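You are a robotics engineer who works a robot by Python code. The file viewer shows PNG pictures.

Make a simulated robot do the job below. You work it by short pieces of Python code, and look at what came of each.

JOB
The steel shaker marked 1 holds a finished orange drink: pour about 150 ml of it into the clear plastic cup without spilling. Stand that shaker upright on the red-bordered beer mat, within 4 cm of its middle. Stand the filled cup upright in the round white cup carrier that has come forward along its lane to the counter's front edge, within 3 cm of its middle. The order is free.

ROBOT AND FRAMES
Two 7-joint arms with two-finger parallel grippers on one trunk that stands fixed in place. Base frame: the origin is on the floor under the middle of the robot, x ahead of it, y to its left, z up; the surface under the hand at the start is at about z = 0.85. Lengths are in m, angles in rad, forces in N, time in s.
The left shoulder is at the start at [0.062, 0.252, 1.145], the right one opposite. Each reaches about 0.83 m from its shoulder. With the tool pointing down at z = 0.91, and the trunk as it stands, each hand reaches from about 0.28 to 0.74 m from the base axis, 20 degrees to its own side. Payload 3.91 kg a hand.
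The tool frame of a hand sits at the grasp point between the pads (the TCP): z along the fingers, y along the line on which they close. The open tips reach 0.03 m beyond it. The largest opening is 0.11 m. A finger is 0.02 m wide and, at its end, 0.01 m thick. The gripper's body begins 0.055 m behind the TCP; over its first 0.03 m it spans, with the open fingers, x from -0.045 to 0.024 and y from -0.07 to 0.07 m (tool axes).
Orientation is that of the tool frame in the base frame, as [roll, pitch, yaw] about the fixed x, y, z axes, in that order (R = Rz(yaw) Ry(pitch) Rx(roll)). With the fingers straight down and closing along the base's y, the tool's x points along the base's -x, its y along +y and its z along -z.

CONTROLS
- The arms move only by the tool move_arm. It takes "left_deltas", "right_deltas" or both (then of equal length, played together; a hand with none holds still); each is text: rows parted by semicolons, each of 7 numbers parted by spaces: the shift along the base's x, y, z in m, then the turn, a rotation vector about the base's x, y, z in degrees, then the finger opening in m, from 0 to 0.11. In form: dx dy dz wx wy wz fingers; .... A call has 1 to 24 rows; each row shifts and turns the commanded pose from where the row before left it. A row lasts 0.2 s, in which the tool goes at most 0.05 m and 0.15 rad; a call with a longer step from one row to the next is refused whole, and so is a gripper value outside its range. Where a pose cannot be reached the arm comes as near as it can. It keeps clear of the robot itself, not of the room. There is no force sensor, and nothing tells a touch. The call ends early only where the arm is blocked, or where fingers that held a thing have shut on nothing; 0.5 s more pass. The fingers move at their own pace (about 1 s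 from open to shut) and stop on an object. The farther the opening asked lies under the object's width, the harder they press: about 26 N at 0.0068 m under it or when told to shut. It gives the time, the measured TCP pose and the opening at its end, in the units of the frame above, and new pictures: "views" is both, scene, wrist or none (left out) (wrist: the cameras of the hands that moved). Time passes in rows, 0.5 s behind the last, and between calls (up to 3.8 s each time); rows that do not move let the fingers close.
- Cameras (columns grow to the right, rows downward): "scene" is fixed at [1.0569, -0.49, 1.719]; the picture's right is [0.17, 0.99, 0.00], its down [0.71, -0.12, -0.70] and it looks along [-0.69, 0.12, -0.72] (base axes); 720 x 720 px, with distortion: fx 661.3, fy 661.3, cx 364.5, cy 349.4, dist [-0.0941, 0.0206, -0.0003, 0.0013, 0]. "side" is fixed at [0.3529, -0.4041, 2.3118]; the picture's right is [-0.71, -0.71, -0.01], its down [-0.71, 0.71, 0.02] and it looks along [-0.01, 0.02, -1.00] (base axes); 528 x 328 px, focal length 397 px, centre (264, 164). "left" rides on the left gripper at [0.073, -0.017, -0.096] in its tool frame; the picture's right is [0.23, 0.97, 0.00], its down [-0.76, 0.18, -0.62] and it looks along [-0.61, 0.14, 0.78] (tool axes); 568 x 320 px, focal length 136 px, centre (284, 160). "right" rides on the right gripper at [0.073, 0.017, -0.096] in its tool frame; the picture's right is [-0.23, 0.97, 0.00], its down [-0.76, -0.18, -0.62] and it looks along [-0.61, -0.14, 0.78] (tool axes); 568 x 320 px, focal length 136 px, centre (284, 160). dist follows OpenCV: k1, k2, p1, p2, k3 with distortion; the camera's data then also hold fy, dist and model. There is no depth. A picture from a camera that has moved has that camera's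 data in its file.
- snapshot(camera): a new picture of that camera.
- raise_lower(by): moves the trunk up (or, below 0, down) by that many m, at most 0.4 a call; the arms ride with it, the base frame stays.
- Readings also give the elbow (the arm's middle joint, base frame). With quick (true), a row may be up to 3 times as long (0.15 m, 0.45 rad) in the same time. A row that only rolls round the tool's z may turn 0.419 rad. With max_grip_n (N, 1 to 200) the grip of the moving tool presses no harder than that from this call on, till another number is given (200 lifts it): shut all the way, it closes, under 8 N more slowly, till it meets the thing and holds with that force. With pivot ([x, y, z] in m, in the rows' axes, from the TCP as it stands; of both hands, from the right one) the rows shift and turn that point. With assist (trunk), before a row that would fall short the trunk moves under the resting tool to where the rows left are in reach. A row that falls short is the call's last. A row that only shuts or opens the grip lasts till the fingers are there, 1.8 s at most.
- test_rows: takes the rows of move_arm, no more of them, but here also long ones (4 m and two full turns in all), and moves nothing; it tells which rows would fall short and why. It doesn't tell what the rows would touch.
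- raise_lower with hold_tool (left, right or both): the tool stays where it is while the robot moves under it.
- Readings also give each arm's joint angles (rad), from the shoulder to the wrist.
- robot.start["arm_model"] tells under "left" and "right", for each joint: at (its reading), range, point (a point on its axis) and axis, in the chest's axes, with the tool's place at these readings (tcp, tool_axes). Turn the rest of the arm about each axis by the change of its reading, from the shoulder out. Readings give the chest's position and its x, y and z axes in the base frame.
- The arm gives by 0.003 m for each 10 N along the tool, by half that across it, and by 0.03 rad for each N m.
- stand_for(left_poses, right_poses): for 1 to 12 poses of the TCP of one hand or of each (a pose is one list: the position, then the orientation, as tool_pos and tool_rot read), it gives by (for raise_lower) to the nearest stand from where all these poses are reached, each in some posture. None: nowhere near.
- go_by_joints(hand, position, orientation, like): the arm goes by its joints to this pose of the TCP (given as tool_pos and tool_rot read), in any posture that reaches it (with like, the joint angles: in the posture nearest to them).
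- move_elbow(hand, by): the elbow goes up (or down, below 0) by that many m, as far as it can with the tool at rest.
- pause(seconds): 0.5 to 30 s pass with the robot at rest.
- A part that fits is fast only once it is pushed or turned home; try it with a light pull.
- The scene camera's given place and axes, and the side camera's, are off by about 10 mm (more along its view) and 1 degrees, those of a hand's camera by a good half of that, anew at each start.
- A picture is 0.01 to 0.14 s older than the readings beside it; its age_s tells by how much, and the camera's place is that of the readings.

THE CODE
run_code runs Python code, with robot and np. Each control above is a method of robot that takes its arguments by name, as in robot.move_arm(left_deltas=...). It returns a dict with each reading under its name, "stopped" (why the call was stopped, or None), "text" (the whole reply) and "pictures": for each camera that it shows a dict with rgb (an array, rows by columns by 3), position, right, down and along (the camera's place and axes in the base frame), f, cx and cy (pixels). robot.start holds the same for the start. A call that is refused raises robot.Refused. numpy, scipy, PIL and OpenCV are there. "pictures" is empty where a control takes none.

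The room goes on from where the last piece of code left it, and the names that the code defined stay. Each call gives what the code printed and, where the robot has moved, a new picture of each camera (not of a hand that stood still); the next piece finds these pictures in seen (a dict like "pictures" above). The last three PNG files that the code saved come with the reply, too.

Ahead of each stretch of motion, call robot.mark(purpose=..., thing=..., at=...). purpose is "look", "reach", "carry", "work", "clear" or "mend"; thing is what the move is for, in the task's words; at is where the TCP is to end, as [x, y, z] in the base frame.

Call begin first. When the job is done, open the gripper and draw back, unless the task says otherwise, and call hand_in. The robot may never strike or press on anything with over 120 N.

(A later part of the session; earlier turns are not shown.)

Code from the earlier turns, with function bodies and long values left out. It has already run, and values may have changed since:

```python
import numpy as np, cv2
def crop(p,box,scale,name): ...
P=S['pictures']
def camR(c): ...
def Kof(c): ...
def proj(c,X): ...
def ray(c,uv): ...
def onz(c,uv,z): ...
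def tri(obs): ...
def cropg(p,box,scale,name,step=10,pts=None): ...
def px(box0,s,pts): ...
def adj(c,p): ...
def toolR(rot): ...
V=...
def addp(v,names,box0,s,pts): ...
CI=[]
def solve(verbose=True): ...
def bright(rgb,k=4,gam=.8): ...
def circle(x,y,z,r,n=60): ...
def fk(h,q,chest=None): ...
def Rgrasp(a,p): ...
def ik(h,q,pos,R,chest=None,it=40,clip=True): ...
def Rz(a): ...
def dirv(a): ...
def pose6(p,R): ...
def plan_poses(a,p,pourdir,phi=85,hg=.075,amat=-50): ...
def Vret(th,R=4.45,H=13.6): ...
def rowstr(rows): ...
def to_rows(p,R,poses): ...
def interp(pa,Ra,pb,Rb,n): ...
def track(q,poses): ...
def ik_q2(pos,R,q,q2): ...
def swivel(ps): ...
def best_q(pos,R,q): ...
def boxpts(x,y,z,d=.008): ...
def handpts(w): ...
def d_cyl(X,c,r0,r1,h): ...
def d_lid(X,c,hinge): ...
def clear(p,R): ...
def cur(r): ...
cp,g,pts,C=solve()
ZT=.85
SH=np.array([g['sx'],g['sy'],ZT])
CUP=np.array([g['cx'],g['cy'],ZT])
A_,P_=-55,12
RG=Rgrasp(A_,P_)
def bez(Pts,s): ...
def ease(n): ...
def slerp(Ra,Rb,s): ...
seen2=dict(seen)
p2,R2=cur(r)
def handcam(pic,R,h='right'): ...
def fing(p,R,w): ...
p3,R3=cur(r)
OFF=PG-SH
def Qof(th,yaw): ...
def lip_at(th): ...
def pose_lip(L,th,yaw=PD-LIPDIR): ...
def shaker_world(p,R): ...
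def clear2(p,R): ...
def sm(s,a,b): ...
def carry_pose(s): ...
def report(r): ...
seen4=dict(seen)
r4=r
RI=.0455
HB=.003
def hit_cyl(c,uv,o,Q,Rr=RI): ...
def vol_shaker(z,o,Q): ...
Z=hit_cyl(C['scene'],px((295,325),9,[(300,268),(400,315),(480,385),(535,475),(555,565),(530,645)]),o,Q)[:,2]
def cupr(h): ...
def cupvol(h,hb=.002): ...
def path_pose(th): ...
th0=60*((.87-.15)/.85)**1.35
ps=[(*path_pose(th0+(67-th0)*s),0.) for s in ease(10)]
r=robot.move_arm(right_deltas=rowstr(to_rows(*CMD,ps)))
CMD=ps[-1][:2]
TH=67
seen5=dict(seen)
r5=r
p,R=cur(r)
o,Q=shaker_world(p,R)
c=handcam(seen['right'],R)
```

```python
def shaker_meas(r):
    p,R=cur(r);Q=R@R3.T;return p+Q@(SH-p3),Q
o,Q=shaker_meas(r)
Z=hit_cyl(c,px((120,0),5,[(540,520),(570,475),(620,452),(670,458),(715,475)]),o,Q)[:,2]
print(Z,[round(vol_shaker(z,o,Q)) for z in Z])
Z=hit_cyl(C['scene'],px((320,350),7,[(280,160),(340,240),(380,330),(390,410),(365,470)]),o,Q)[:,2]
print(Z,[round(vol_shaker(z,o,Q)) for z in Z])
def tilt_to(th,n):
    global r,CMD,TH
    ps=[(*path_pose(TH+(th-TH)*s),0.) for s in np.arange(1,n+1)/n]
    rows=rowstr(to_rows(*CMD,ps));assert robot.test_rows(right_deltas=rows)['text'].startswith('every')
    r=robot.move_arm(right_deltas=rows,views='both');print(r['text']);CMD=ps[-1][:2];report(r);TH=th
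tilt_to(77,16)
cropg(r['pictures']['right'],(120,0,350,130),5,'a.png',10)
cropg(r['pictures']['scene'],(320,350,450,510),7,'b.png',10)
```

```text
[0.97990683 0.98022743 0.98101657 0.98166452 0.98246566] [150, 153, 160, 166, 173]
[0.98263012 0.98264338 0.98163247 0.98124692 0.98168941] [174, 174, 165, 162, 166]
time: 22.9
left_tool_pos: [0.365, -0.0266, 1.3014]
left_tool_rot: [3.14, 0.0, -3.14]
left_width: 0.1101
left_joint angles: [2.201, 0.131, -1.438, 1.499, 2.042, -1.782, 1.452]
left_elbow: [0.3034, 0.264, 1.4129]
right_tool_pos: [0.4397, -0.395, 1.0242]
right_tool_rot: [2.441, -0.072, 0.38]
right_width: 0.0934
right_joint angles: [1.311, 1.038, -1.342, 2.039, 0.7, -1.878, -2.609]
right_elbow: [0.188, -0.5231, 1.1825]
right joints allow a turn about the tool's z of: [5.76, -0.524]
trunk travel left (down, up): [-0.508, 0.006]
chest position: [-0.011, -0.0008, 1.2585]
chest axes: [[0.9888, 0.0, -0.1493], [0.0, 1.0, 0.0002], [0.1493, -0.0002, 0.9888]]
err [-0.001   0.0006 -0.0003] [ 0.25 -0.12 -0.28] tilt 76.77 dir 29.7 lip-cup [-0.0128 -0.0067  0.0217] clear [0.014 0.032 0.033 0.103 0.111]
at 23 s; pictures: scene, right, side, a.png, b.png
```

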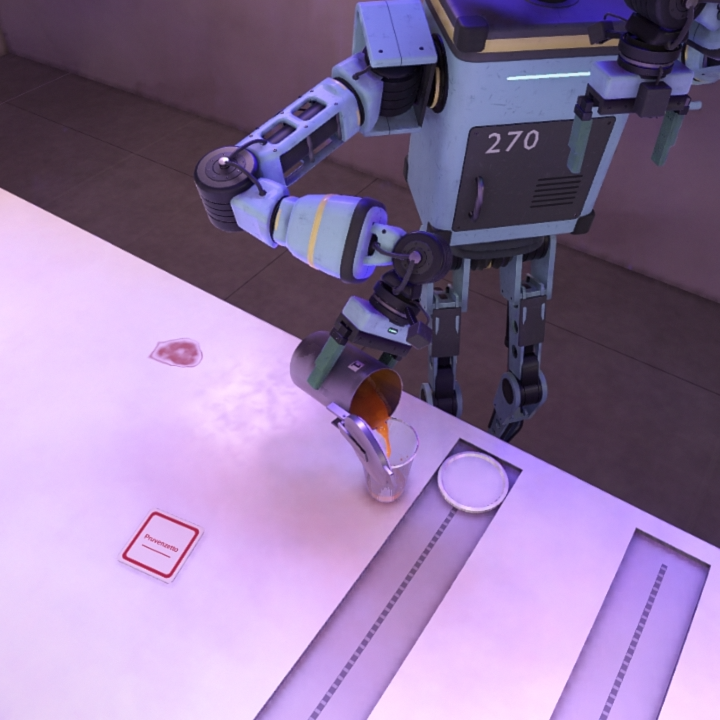

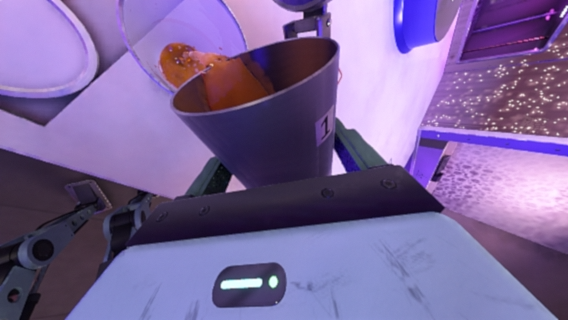

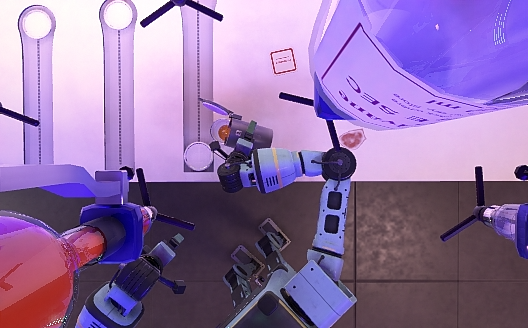

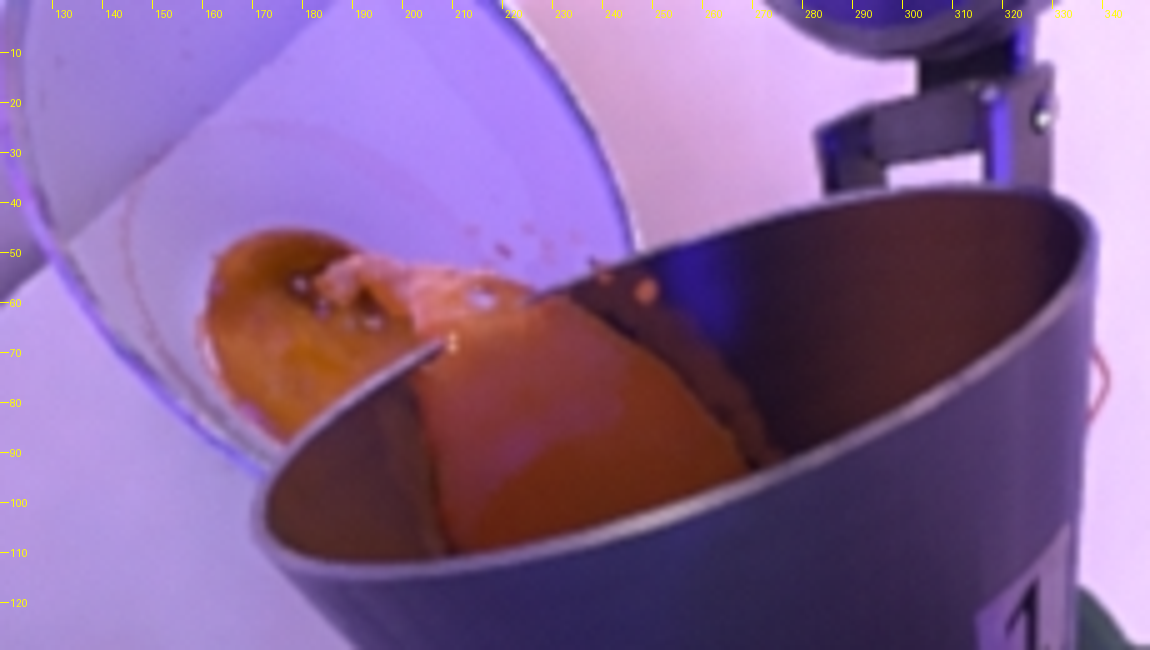

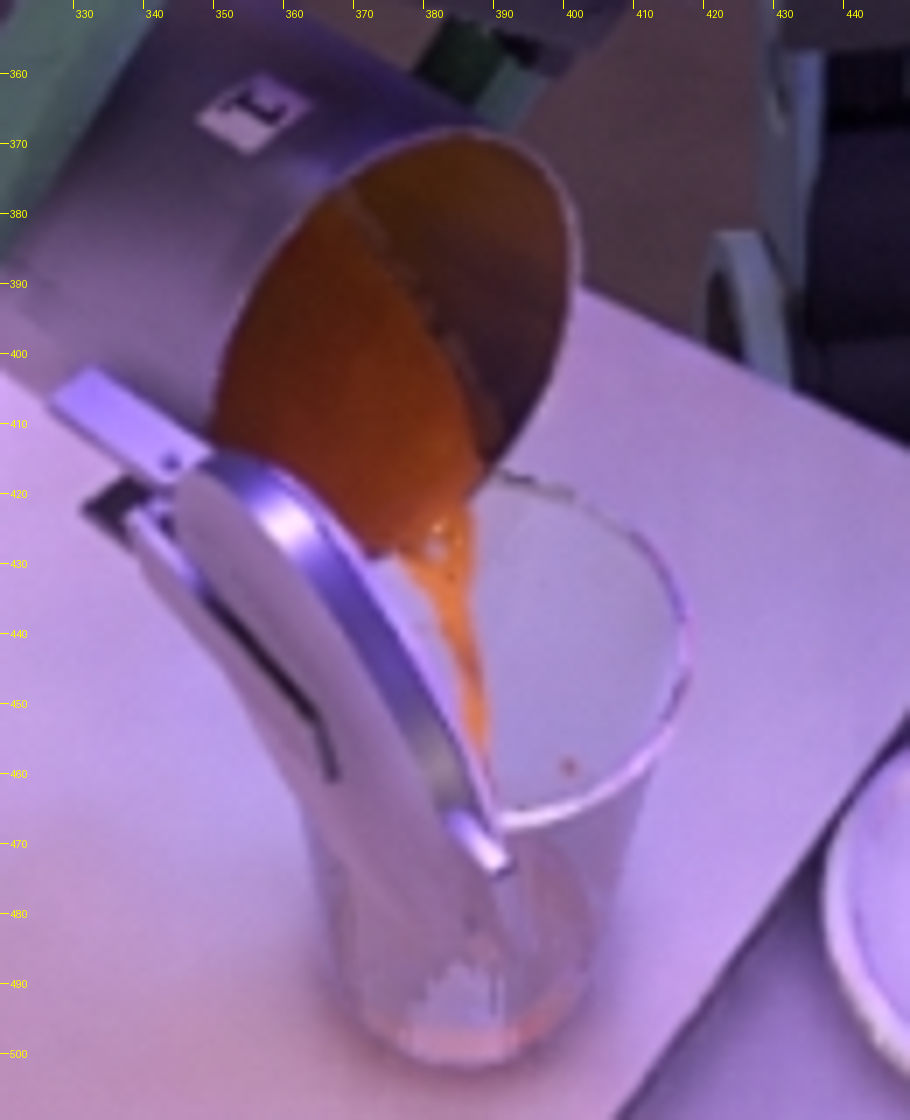

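```python
r6=r
def level(c,uv,ctr=None):
    ctr=CUP if ctr is None else ctr
    out=[]
    hs=np.arange(-.02,.12,.0002)
    for u in np.atleast_2d(uv):
        d=ray(c,u)[0];t=(ctr[2]+hs-c['position'][2])/d[2];X=c['position']+t[:,None]*d
        e=np.linalg.norm(X[:,:2]-ctr[:2],axis=1)-cupr(hs);i=np.where(np.diff(np.sign(e)))[0]
        out.append([(round(h*1000,1),round(cupvol(h))) for h in hs[i]])
    return out
def look(hs=(.02,.053)):
    global sr,ss,cr
    sr=robot.snapshot(camera='right')['pictures']['right'];ss=robot.snapshot(camera='scene')['pictures']['scene']
    cr=handcam(sr,cur(r)[1])
    X=np.vstack([circle(*CUP[:2],ZT+.113,.0426)]+[circle(*CUP[:2],ZT+h,cupr(h),40) for h in hs])
    cropg(sr,(100,0,290,125),6,'a.png',10,proj(cr,X));cropg(ss,(330,360,440,510),7,'b.png',10,proj(C['scene'],X))
look()
print(level(handcam(r['pictures']['right'],cur(r)[1]),px((120,0),5,[(200,330),(215,262),(280,229),(345,242)])))
```

```text
[[(11.0, 22)], [(0.2, -4)], [(0.8, -3)], [(3.2, 3)]]
at 28 s; pictures: a.png, b.png
```

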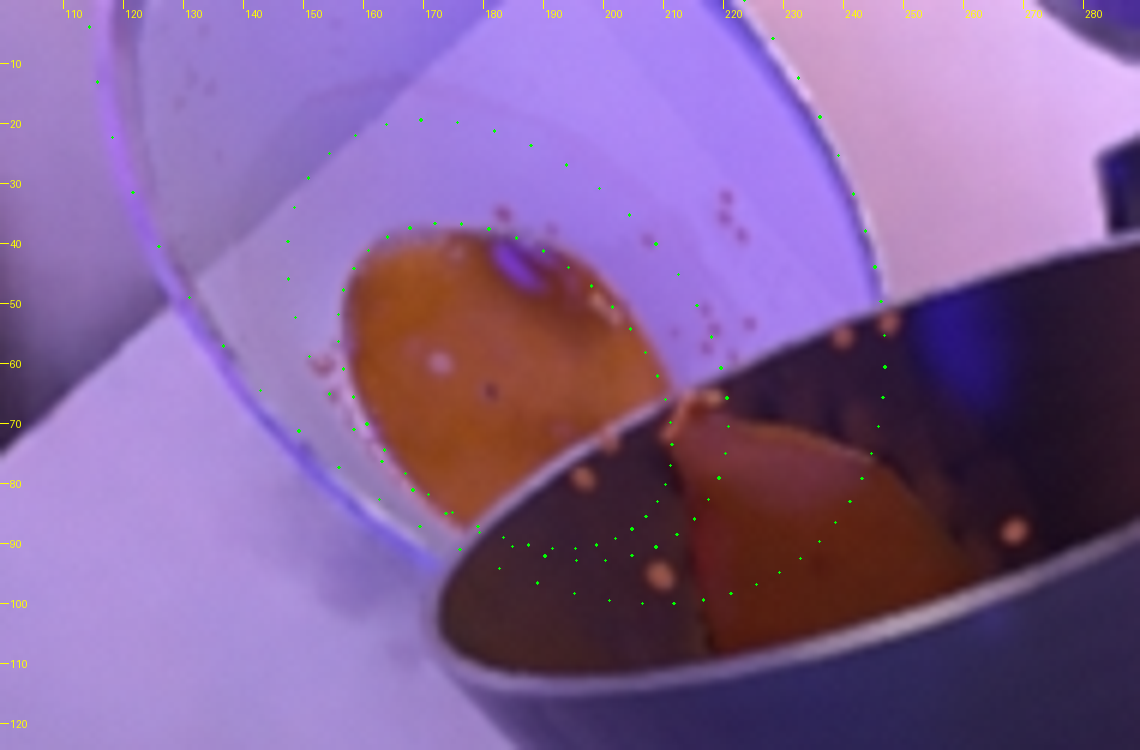

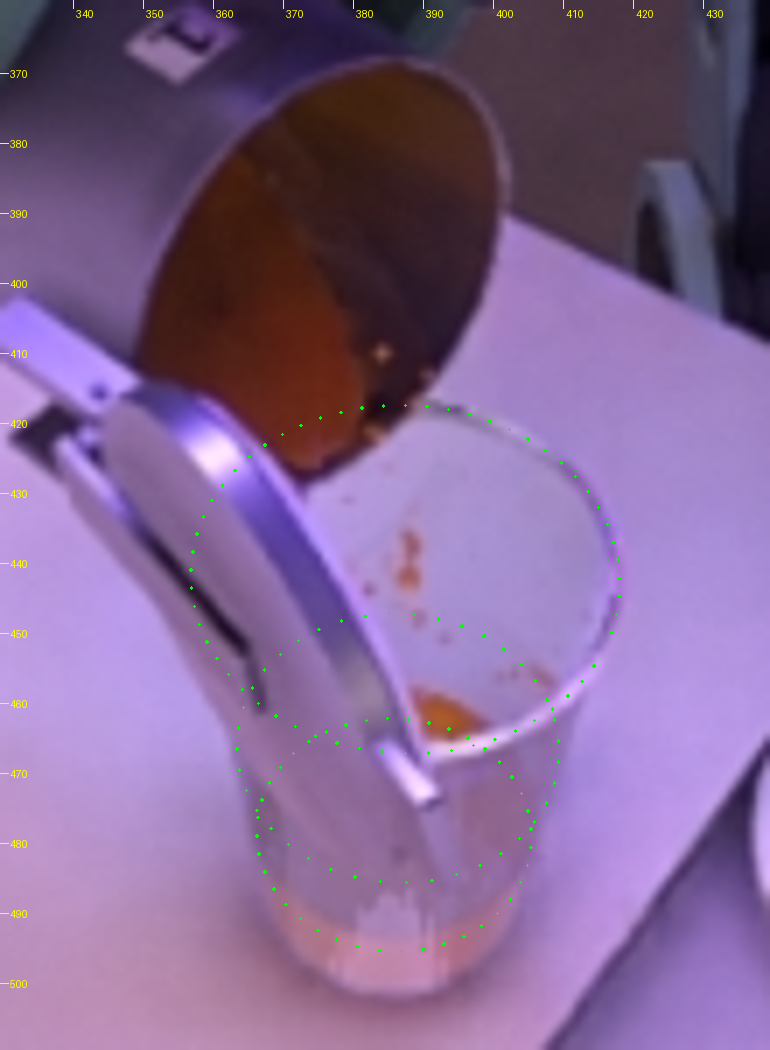

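```python
sr6,ss6=sr,ss
c5=handcam(seen5['right'],cur(r5)[1]);c4=handcam(seen4['right'],cur(r4)[1])
X=np.vstack([circle(*CUP[:2],ZT+.113,.0426),circle(*CUP[:2],ZT+.002,.027,40),circle(g['kx'],g['ky'],ZT-.0026,.0547),pts['A1'],pts['B1']])
cropg(seen5['right'],(0,0,260,160),4.6,'a.png',10,proj(c5,X))
cropg(seen4['right'],(0,0,260,170),4.6,'b.png',10,proj(c4,X))
cropg(sr6,(0,0,260,160),4.6,'c.png',10,proj(cr,X))
print({k:v for k,v in sr6.items() if k!='rgb'});print({k:v for k,v in r6['pictures']['right'].items() if k!='rgb'})
```

```text
{'position': array([ 0.4819, -0.3261,  1.1148]), 'right': array([ 0.026 , -0.7922,  0.6097]), 'down': array([-0.928 ,  0.2077,  0.3096]), 'along': array([-0.3718, -0.5739, -0.7297]), 'f': 135.5, 'cx': 284.0, 'cy': 160.0, 'age_s': 0.05}
{'position': array([ 0.4823, -0.3259,  1.1146]), 'right': array([ 0.0245, -0.7923,  0.6095]), 'down': array([-0.9286,  0.2078,  0.3075]), 'along': array([-0.3702, -0.5736, -0.7307]), 'f': 135.5, 'cx': 284.0, 'cy': 160.0, 'age_s': 0.056}
at 28 s; pictures: a.png, b.png, c.png
```

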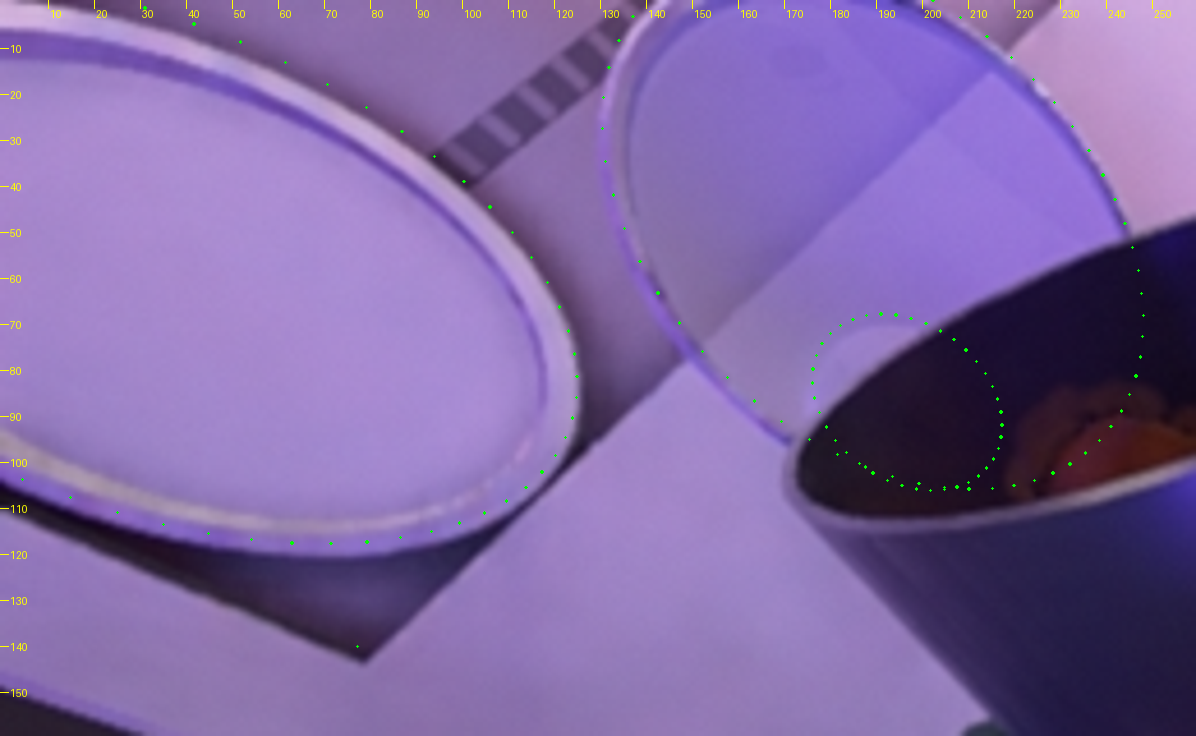

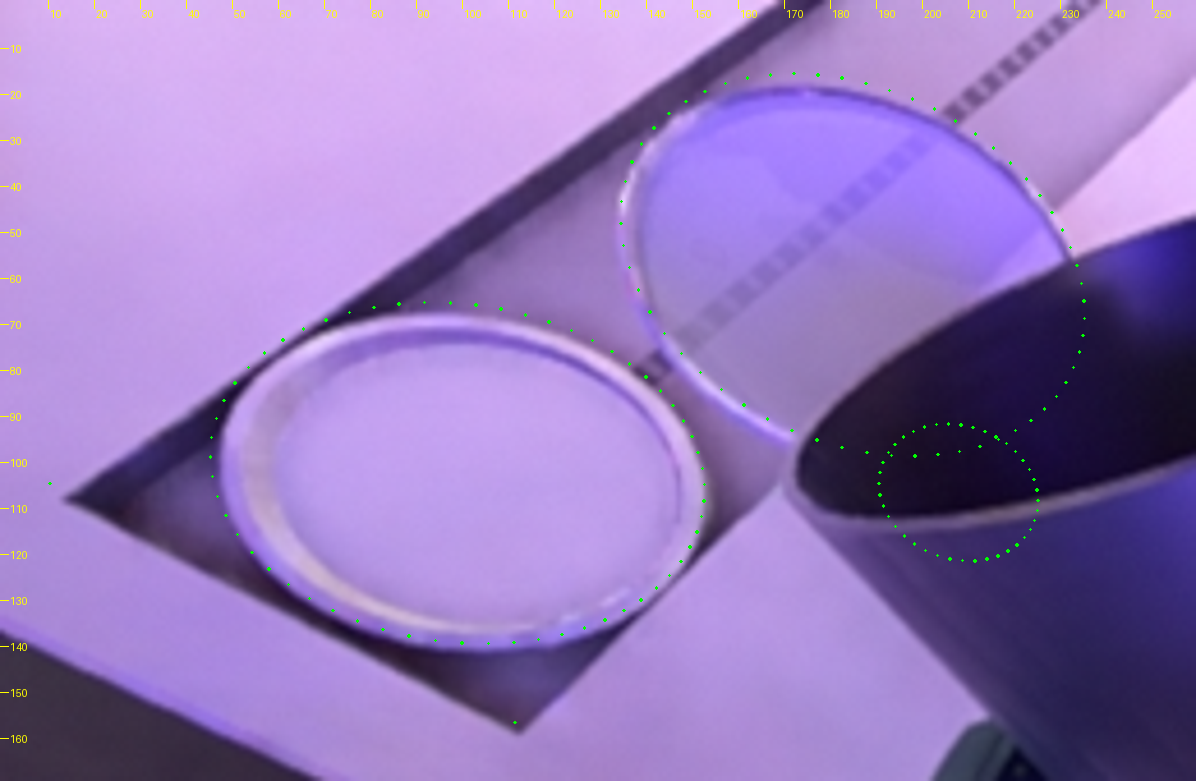

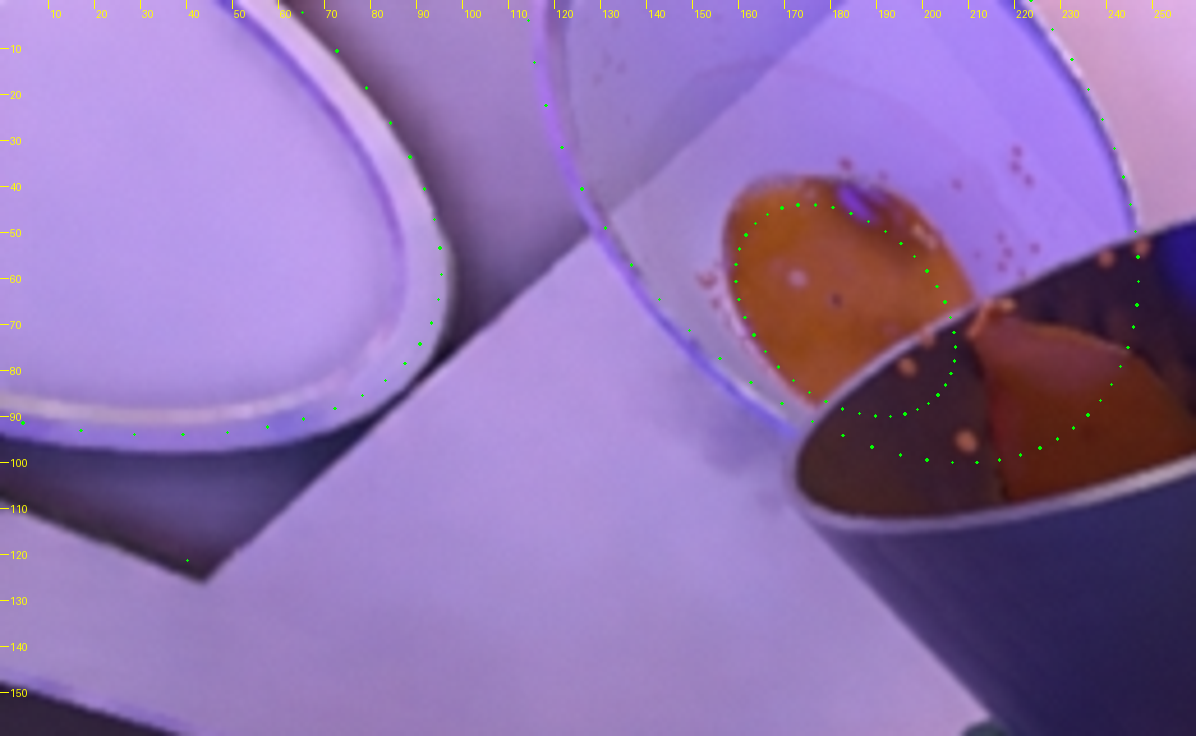

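```python
V['r2']=(seen2['right'],'right',R2);V['r4']=(seen4['right'],'right',cur(r4)[1]);V['r5']=(seen5['right'],'right',cur(r5)[1]);V['r6']=(sr6,'right',cur(r6)[1])
addp('r2',['A1','B1'],(10,90),5.5,[(470,958),(48,1093)])
addp('r4',['A1','B1'],(0,0),4.6,[(519,735),(60,498)])
addp('r5',['A1'],(0,0),4.6,[(366,664)]);addp('r6',['A1'],(0,0),4.6,[(205,583)])
CI.append(('r4','crim',px((0,0),4.6,[(627,210),(650,145),(720,100),(805,90),(900,106),(985,150),(1050,220),(645,310),(700,388),(770,432)])))
CI.append(('r5','crim',px((0,0),4.6,[(640,20),(607,110),(612,210),(660,325),(740,412),(940,12),(1040,92),(1115,205)])))
CI.append(('r6','crim',px((0,0),4.6,[(541,30),(558,140),(610,250),(690,350),(770,418),(1030,15),(1095,110),(1130,205)])))
CI.append(('r4','car',px((0,0),4.6,[(220,455),(255,375),(340,324),(440,312),(560,335),(665,405),(708,495),(675,585),(590,637),(480,650),(350,622),(255,545)])))
cp,g,pts,C=solve(False)
CUP=np.array([g['cx'],g['cy'],g['zt']]);print(CUP)
cr=handcam(sr6,cur(r6)[1])
print(level(cr,px((100,0),6,[(343,310),(372,248),(450,225),(540,245),(620,310),(665,385)])))
print(level(C['scene'],px((330,360),7,[(418,688),(455,702),(490,730)])))
X=np.vstack([circle(*CUP[:2],CUP[2]+g['ch'],g['cr']),circle(*CUP[:2],CUP[2]+.002,.027,40),circle(g['kx'],g['ky'],g['zt']+g['kz'],g['kr']),pts['A1'],pts['B1']])
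cropg(seen5['right'],(0,0,260,160),4.6,'a.png',10,proj(C['r5'],X))
X=np.vstack([circle(*CUP[:2],CUP[2]+h,cupr(h),80) for h in(0,.03,.06,.09,.11)])
cropg(seen2['right'],(40,90,200,200),7,'b.png',10,proj(C['r2'],X))
cropg(P['scene'],(345,405,430,510),10,'c.png',10,proj(C['scene'],X))
```

```text
scene [-0.0021  0.0018 -0.0126 -0.0001  0.0055 -0.011 ]
side [-0.0025  0.0031  0.0068 -0.005   0.0007  0.001 ]
left [-0.0005 -0.0032 -0.0075  0.0161  0.0003  0.0011]
right [-0.0067  0.0019 -0.0005 -0.0053  0.0047 -0.0018]
{'zt': (0.8512, 0.0006), 'sx': (0.3089, 0.0005), 'sy': (-0.4921, 0.0006), 'sh': (0.1399, 0.0008), 'sr': (0.0457, 0.0002), 'srb': (0.0468, 0.0008), 'cx': (0.5193, 0.0004), 'cy': (-0.3571, 0.0004), 'ch': (0.1128, 0.0006), 'cr': (0.043, 0.0002), 'crb': (0.0274, 0.0005), 'kx': (0.5323, 0.0006), 'ky': (-0.2244, 0.0006), 'kz': (-0.0022, 0.0007), 'kr': (0.0544, 0.0003)}
{'A1': array([ 0.4509, -0.222 ,  0.8512]), 'A2': array([ 0.6583, -0.0134,  0.8512]), 'B1': array([ 0.5291, -0.1436,  0.8512]), 'B2': array([0.7363, 0.065 , 0.8512]), 'mBL': array([ 0.5454, -0.6384,  0.8532]), 'mBR': array([ 0.5036, -0.7029,  0.8532]), 'mTL': array([ 0.6118, -0.6814,  0.8532]), 'mTR': array([ 0.5692, -0.7461,  0.8532])}
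[ 0.51931169 -0.35714839  0.85124394]
[[(23.8, 55)], [(27.2, 65)], [(26.2, 62)], [(27.2, 65)], [(25.4, 60)], [(23.2, 54)]]
[[(30.8, 76)], [(29.4, 71)], [(26.8, 64), (114.2, 418)]]
at 28 s; pictures: a.png, b.png, c.png
```

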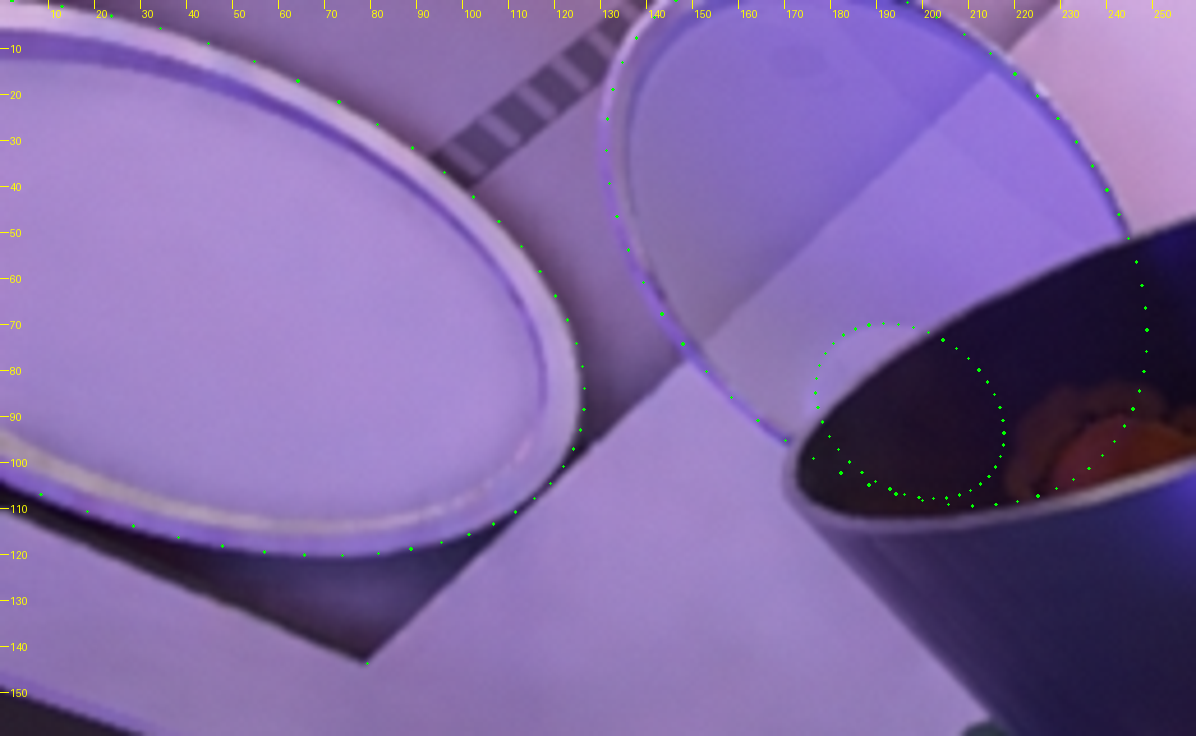

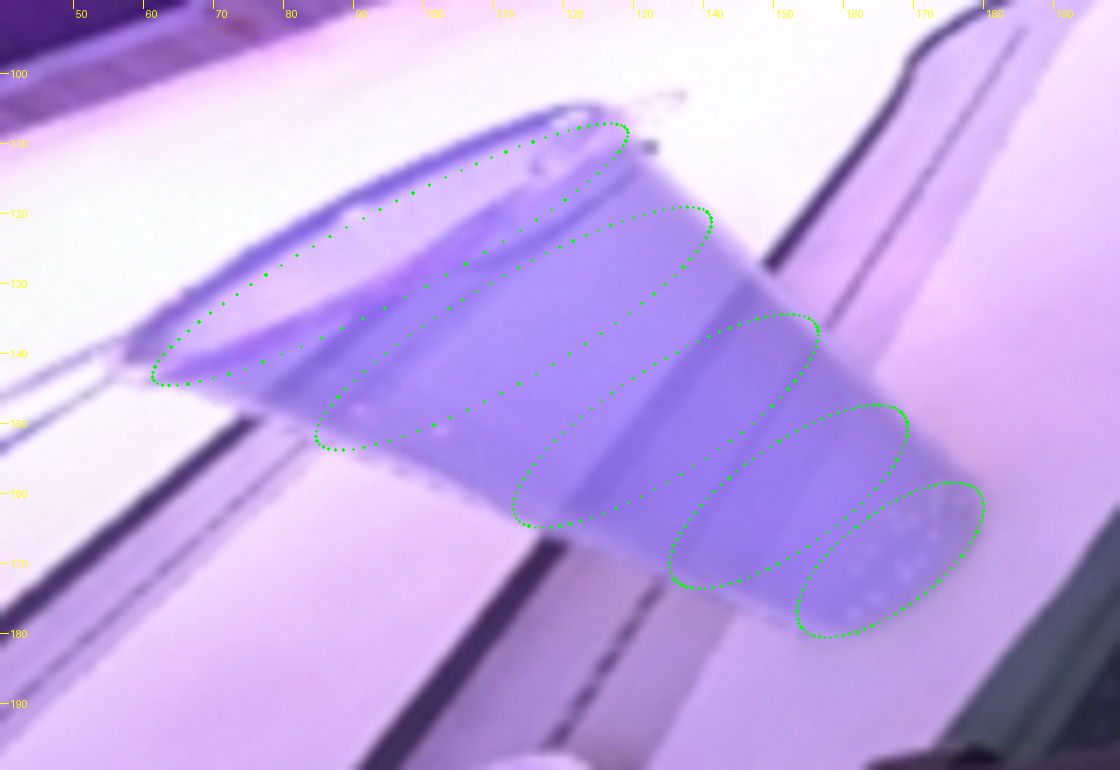

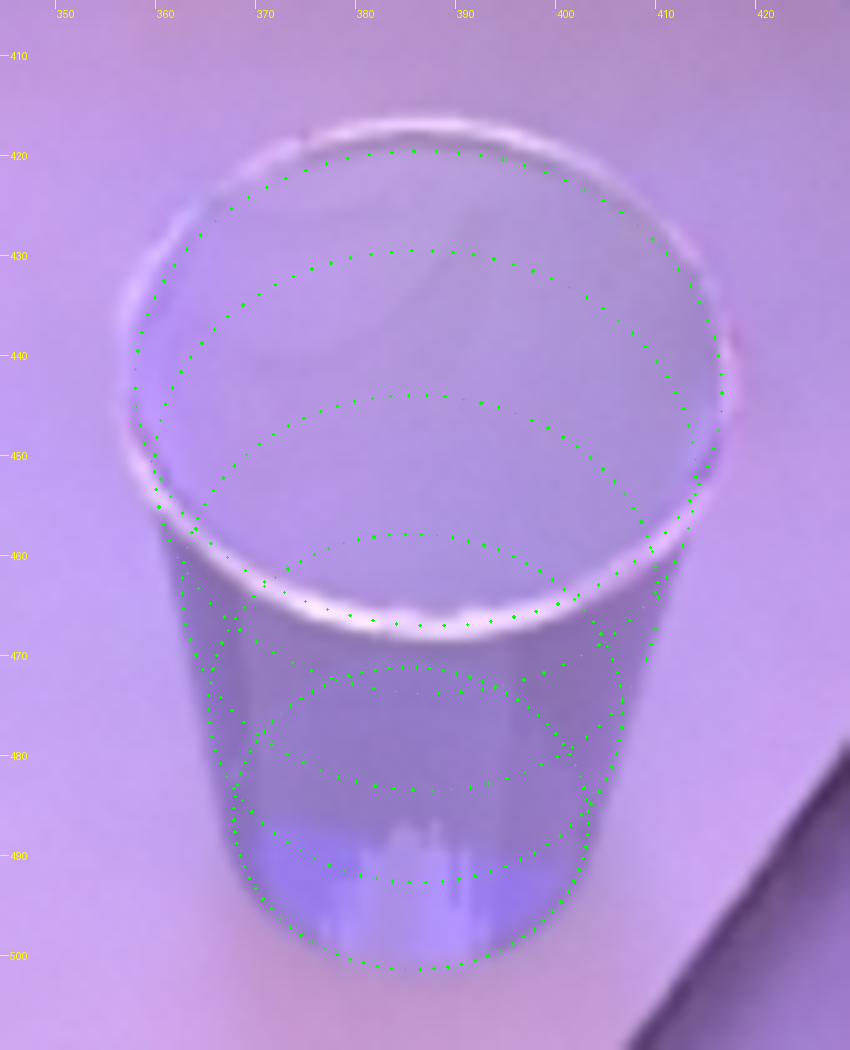

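```python
tilt_to(84,15)
cropg(r['pictures']['right'],(80,0,350,130),4.4,'a.png',10)
cropg(r['pictures']['scene'],(320,350,450,510),7,'b.png',10)
```

```text
time: 33.6
left_tool_pos: [0.3655, -0.0266, 1.3009]
left_tool_rot: [3.14, 0.0, -3.14]
left_width: 0.1101
left_joint angles: [2.197, 0.131, -1.44, 1.499, 2.042, -1.78, 1.45]
left_elbow: [0.2994, 0.267, 1.4152]
right_tool_pos: [0.4414, -0.3917, 1.03]
right_tool_rot: [2.427, 0.047, 0.381]
right_width: 0.0934
right_joint angles: [1.618, 0.983, -1.698, 1.974, 0.874, -1.854, -2.566]
right_elbow: [0.2164, -0.5131, 1.2286]
right joints allow a turn about the tool's z of: [5.585, -0.524]
trunk travel left (down, up): [-0.508, 0.006]
chest position: [-0.0112, -0.0007, 1.2588]
chest axes: [[0.989, 0.0, -0.1476], [0.0, 1.0, 0.0002], [0.1476, -0.0002, 0.989]]
err [-0.0024  0.0008 -0.0009] [ 0.44 -0.17 -0.26] tilt 83.63 dir 29.7 lip-cup [-0.0141 -0.0063  0.0176] clear [0.014 0.024 0.036 0.117 0.117]
at 34 s; pictures: scene, right, side, a.png, b.png
```

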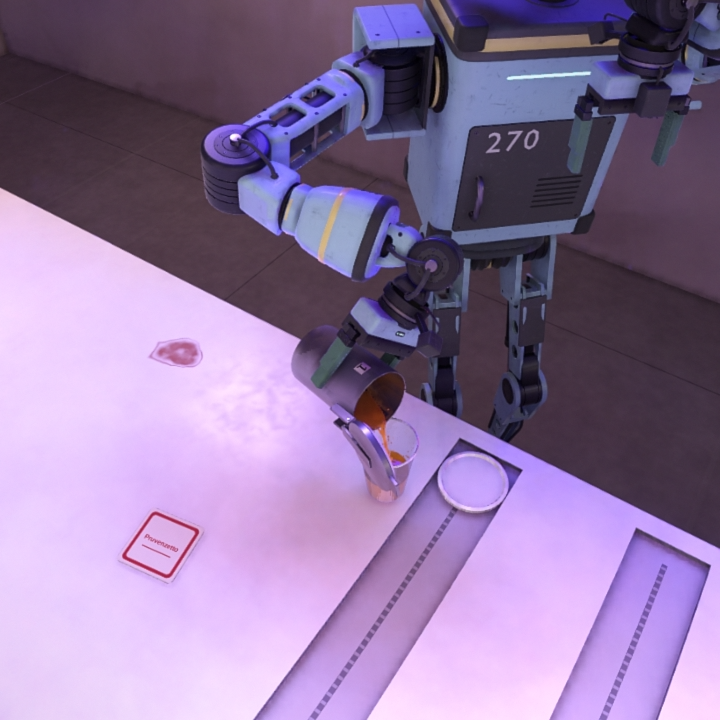

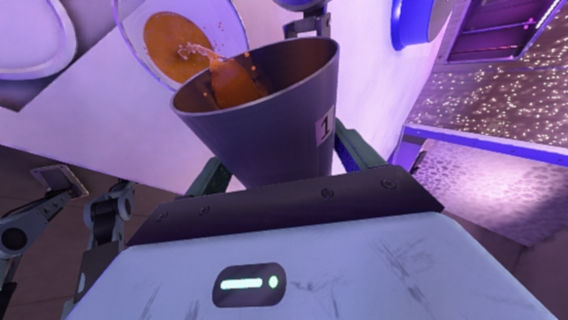

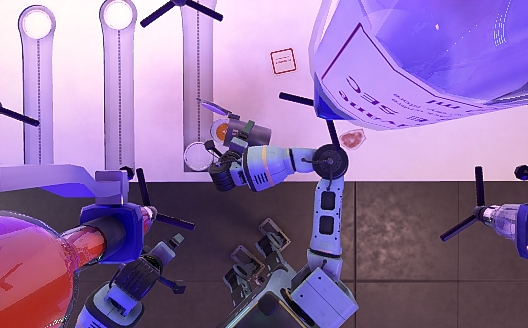

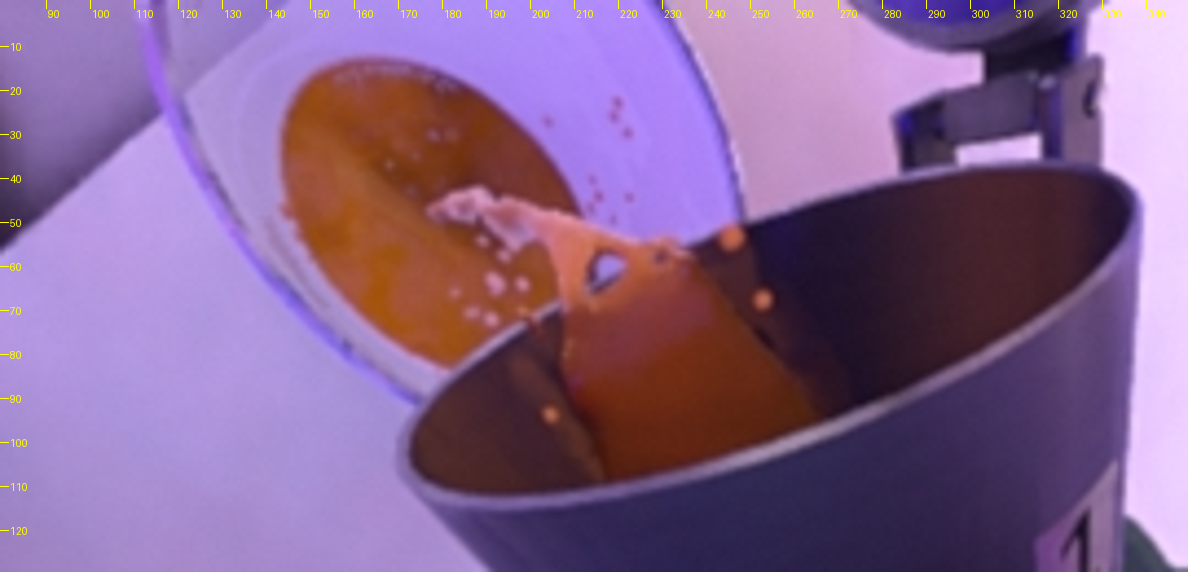

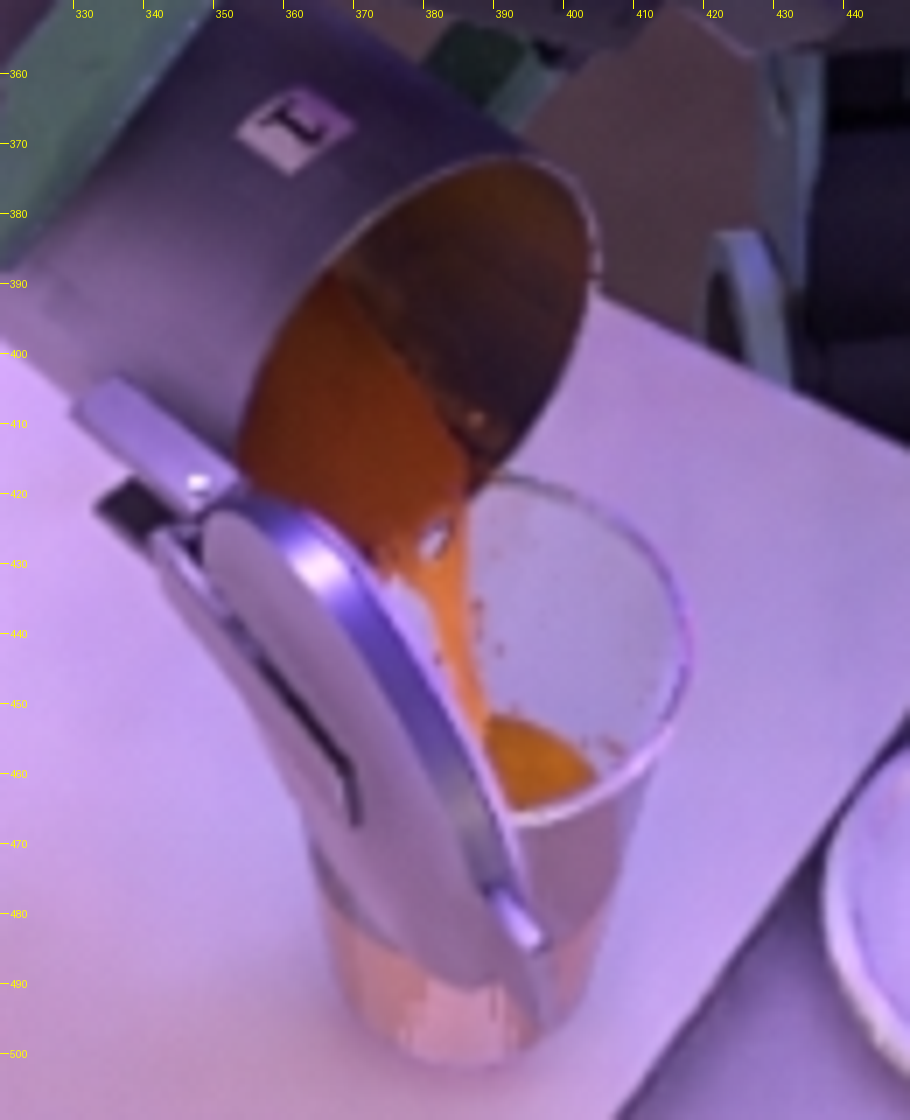

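```python
r7=r
def look(hs=(.053,)):
    global sr,ss,cr
    sr=robot.snapshot(camera='right')['pictures']['right'];ss=robot.snapshot(camera='scene')['pictures']['scene']
    cr=handcam(sr,cur(r)[1])
    X=np.vstack([circle(*CUP[:2],CUP[2]+g['ch'],g['cr'])]+[circle(*CUP[:2],CUP[2]+h,cupr(h),40) for h in hs])
    cropg(sr,(100,0,290,125),6,'a.png',10,proj(cr,X));cropg(ss,(345,405,430,510),10,'b.png',10,proj(C['scene'],X))
look()
```

```text
at 39 s; pictures: a.png, b.png
```

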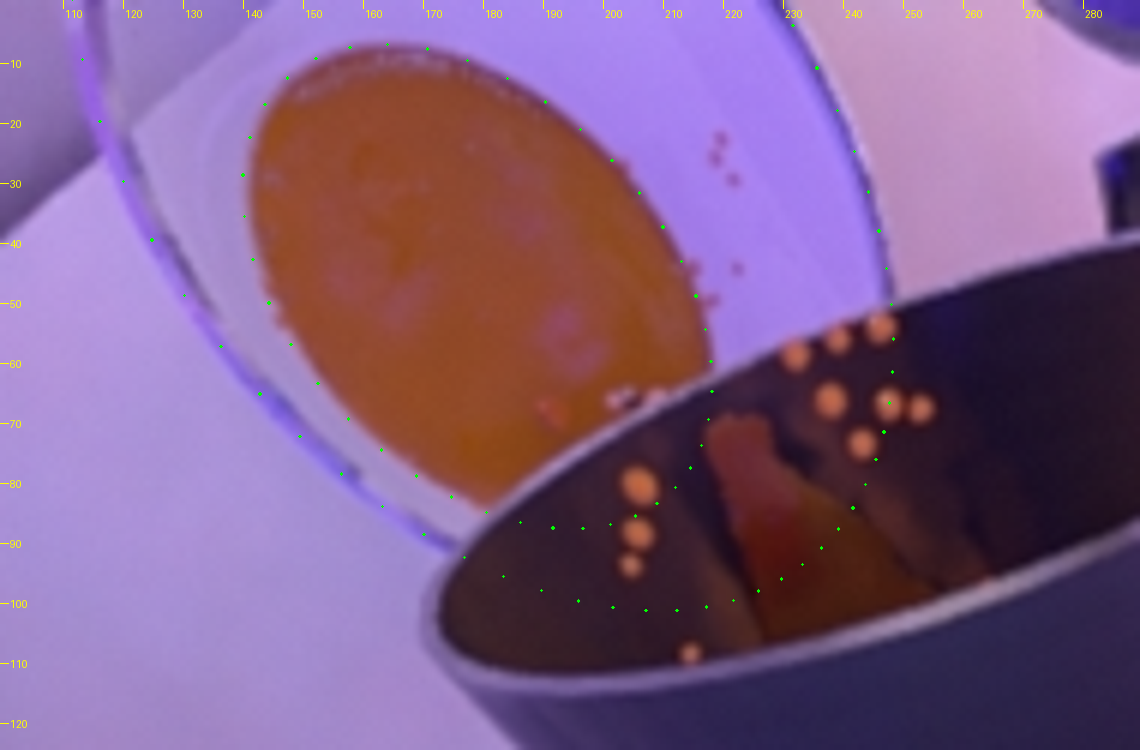

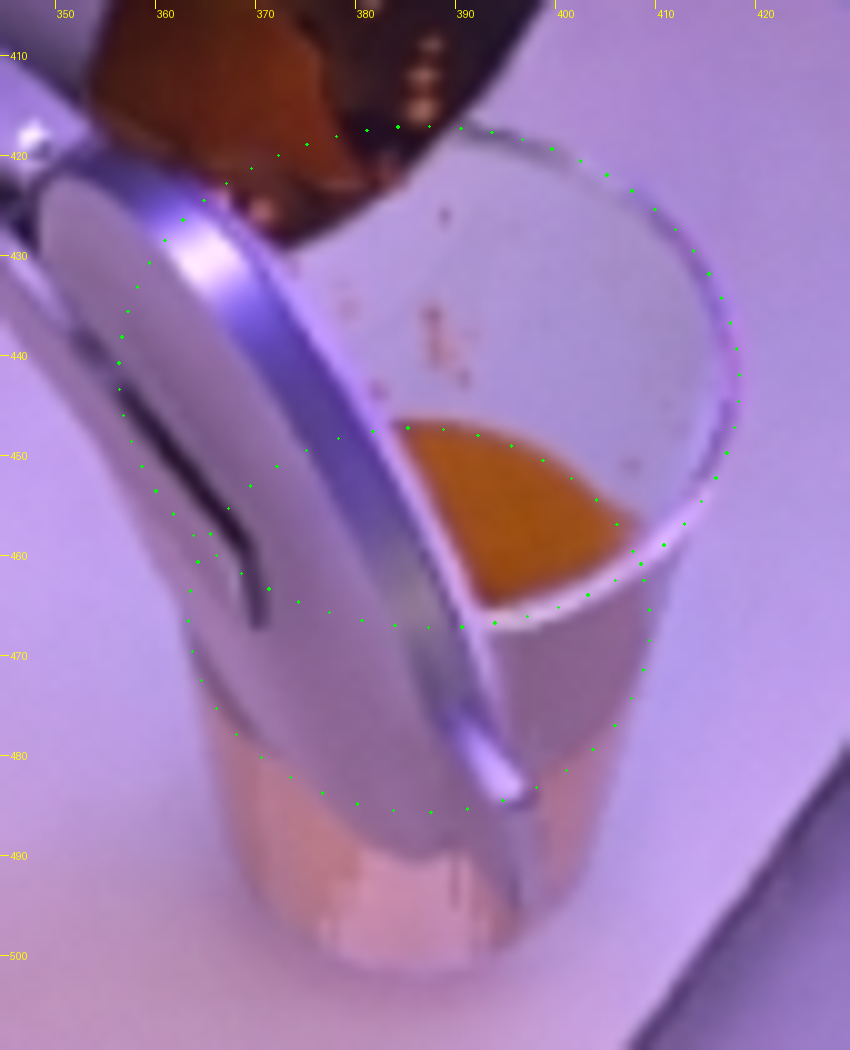

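```python
MAT=np.mean([pts[k] for k in pts if k[0]=='m'],0);MAT[2]=SH[2]+.0015
AMAT=-32;Qm=Rz(AMAT-A_);RM=Qm@RG;PM=MAT+Qm@OFF
ps=[(*path_pose(t),0.) for t in(82,78,73,67,61,55)]
pa,Ra=ps[-1][:2];v=pa-ps[-2][0]
ct=[pa,pa+[-.04,-.06,0],PM+[-.02,-.0+.04,.085],PM+[0,0,.02]]
n=18
for u in np.arange(1,n+1)/n:
    s=.8*u+1.2*u*u-1.0*u**3
    ps.append((bez(ct,s),slerp(Ra,RM,1-(1-min(1,u/.85))**1.6),0.))
CH=(np.array(r['chest position']),np.array(r['chest axes']))
for (p,R,w),(q,e,el,wr) in zip(ps,track(np.array(r['right_joint angles']),ps)): print(p.round(3),clear2(p,R).round(3),q.round(2),el.round(2))
rows=to_rows(*CMD,ps);print([round(np.linalg.norm(x[:3]),3) for x in rows],[round(np.linalg.norm(x[3:6]),1) for x in rows])
t=robot.test_rows(right_deltas=rowstr(rows))['text'];print(t)
assert t.startswith('every') and min(clear2(p,R).min() for p,R,w in ps)>.011
robot.mark(purpose='carry',thing='steel shaker marked 1 to the red-bordered beer mat',at=[float(v) for v in PM])
r=robot.move_arm(right_deltas=rowstr(rows));print(r['text']);CMD=ps[-1][:2];report(r)
```

```text
[ 0.442 -0.393  1.029] [0.014 0.028 0.034 0.114 0.116] [ 1.61  1.   -1.7   1.99  0.85 -1.83 -2.55] [ 0.21 -0.52  1.23]
[ 0.44  -0.395  1.027] [0.014 0.032 0.033 0.107 0.113] [ 1.6   1.04 -1.69  2.03  0.82 -1.79 -2.51] [ 0.2  -0.52  1.23]
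[ 0.437 -0.396  1.023] [0.014 0.037 0.031 0.098 0.109] [ 1.58  1.08 -1.69  2.08  0.77 -1.73 -2.45] [ 0.19 -0.53  1.23]
[ 0.434 -0.398  1.018] [0.013 0.043 0.029 0.088 0.105] [ 1.55  1.13 -1.69  2.13  0.7  -1.65 -2.38] [ 0.17 -0.54  1.22]
[ 0.432 -0.399  1.013] [0.012 0.05  0.026 0.078 0.102] [ 1.52  1.18 -1.69  2.17  0.63 -1.57 -2.31] [ 0.16 -0.55  1.22]
[ 0.424 -0.406  1.009] [0.017 0.057 0.031 0.071 0.1  ] [ 1.49  1.25 -1.69  2.22  0.54 -1.49 -2.23] [ 0.14 -0.56  1.22]
[ 0.419 -0.415  1.009] [0.025 0.071 0.03  0.069 0.102] [ 1.46  1.3  -1.7   2.25  0.44 -1.44 -2.13] [ 0.12 -0.57  1.22]
[ 0.417 -0.428  1.009] [0.035 0.087 0.03  0.067 0.104] [ 1.43  1.35 -1.71  2.26  0.35 -1.39 -2.04] [ 0.11 -0.57  1.22]
[ 0.418 -0.443  1.009] [0.045 0.105 0.033 0.066 0.107] [ 1.41  1.39 -1.71  2.26  0.26 -1.33 -1.95] [ 0.09 -0.57  1.22]
[ 0.422 -0.462  1.009] [0.056 0.125 0.04  0.066 0.11 ] [ 1.38  1.43 -1.72  2.23  0.18 -1.26 -1.86] [ 0.08 -0.58  1.23]
[ 0.429 -0.483  1.008] [0.069 0.148 0.052 0.066 0.113] [ 1.37  1.46 -1.72  2.18  0.11 -1.18 -1.77] [ 0.07 -0.58  1.23]
[ 0.439 -0.506  1.007] [0.084 0.172 0.069 0.066 0.116] [ 1.35  1.47 -1.72  2.11  0.04 -1.11 -1.68] [ 0.07 -0.58  1.23]
[ 0.451 -0.531  1.005] [0.101 0.197 0.086 0.065 0.117] [ 1.34  1.47 -1.72  2.03 -0.03 -1.03 -1.58] [ 0.07 -0.58  1.23]
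[ 0.465 -0.555  1.002] [0.121 0.222 0.095 0.064 0.118] [ 1.33  1.46 -1.72  1.93 -0.09 -0.96 -1.48] [ 0.07 -0.58  1.23]
[ 0.479 -0.579  0.998] [0.141 0.247 0.106 0.063 0.114] [ 1.31  1.43 -1.72  1.83 -0.15 -0.9  -1.37] [ 0.08 -0.58  1.22]
[ 0.493 -0.602  0.994] [0.161 0.269 0.116 0.06  0.109] [ 1.3   1.4  -1.72  1.72 -0.22 -0.84 -1.27] [ 0.08 -0.58  1.22]
[ 0.507 -0.622  0.988] [0.18  0.29  0.125 0.057 0.104] [ 1.28  1.36 -1.71  1.6  -0.28 -0.79 -1.16] [ 0.1  -0.57  1.21]
[ 0.519 -0.64   0.982] [0.198 0.307 0.132 0.052 0.098] [ 1.26  1.32 -1.7   1.5  -0.34 -0.75 -1.05] [ 0.11 -0.57  1.2 ]
[ 0.528 -0.654  0.975] [0.213 0.322 0.14  0.047 0.092] [ 1.23  1.28 -1.69  1.4  -0.4  -0.72 -0.96] [ 0.12 -0.56  1.19]
[ 0.536 -0.666  0.968] [0.225 0.333 0.148 0.041 0.085] [ 1.21  1.24 -1.68  1.31 -0.45 -0.69 -0.87] [ 0.13 -0.56  1.19]
[ 0.541 -0.675  0.961] [0.234 0.341 0.155 0.036 0.078] [ 1.19  1.21 -1.68  1.23 -0.49 -0.67 -0.81] [ 0.13 -0.55  1.18]
[ 0.545 -0.681  0.955] [0.24  0.346 0.16  0.03  0.072] [ 1.18  1.18 -1.67  1.18 -0.52 -0.65 -0.77] [ 0.14 -0.55  1.17]
[ 0.547 -0.684  0.95 ] [0.244 0.349 0.164 0.025 0.067] [ 1.17  1.16 -1.67  1.14 -0.54 -0.63 -0.74] [ 0.14 -0.55  1.17]
[ 0.548 -0.686  0.947] [0.246 0.35  0.166 0.021 0.064] [ 1.17  1.15 -1.67  1.11 -0.56 -0.63 -0.72] [ 0.14 -0.54  1.17]
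[0.002, 0.004, 0.005, 0.006, 0.005, 0.011, 0.01, 0.013, 0.016, 0.019, 0.022, 0.025, 0.027, 0.028, 0.028, 0.027, 0.025, 0.022, 0.019, 0.016, 0.012, 0.009, 0.007, 0.004] [2.0, 4.0, 5.0, 6.0, 6.0, 6.0, 6.0, 5.7, 5.5, 5.2, 5.0, 4.7, 4.4, 4.1, 3.8, 3.4, 3.0, 2.6, 2.2, 1.7, 1.0, 0.1, 0.0, 0.0]
every row is in reach
time: 48.5
left_tool_pos: [0.3651, -0.0267, 1.3013]
left_tool_rot: [3.14, 0.0, -3.14]
left_width: 0.1101
left_joint angles: [2.194, 0.131, -1.44, 1.497, 2.04, -1.78, 1.449]
left_elbow: [0.2994, 0.267, 1.4152]
right_tool_pos: [0.5472, -0.6854, 0.9468]
right_tool_rot: [-3.112, -1.359, -0.583]
right_width: 0.0934
right_joint angles: [1.148, 1.157, -1.648, 1.115, -0.565, -0.618, -0.723]
right_elbow: [0.1423, -0.5448, 1.1662]
right joints allow a turn about the tool's z of: [6.283, -2.618]
trunk travel left (down, up): [-0.508, 0.006]
chest position: [-0.0136, -0.0002, 1.2593]
chest axes: [[0.9896, 0.0001, -0.1439], [0.0, 1.0, 0.0003], [0.1439, -0.0003, 0.9896]]
err [-0.0011  0.0011  0.    ] [ 0.37 -0.08  0.25] tilt 0.38 dir -101.7 lip-cup [ 0.0274 -0.3803  0.0454] clear [0.245 0.35  0.166 0.021 0.064]
at 48 s; pictures: scene, right, side
```

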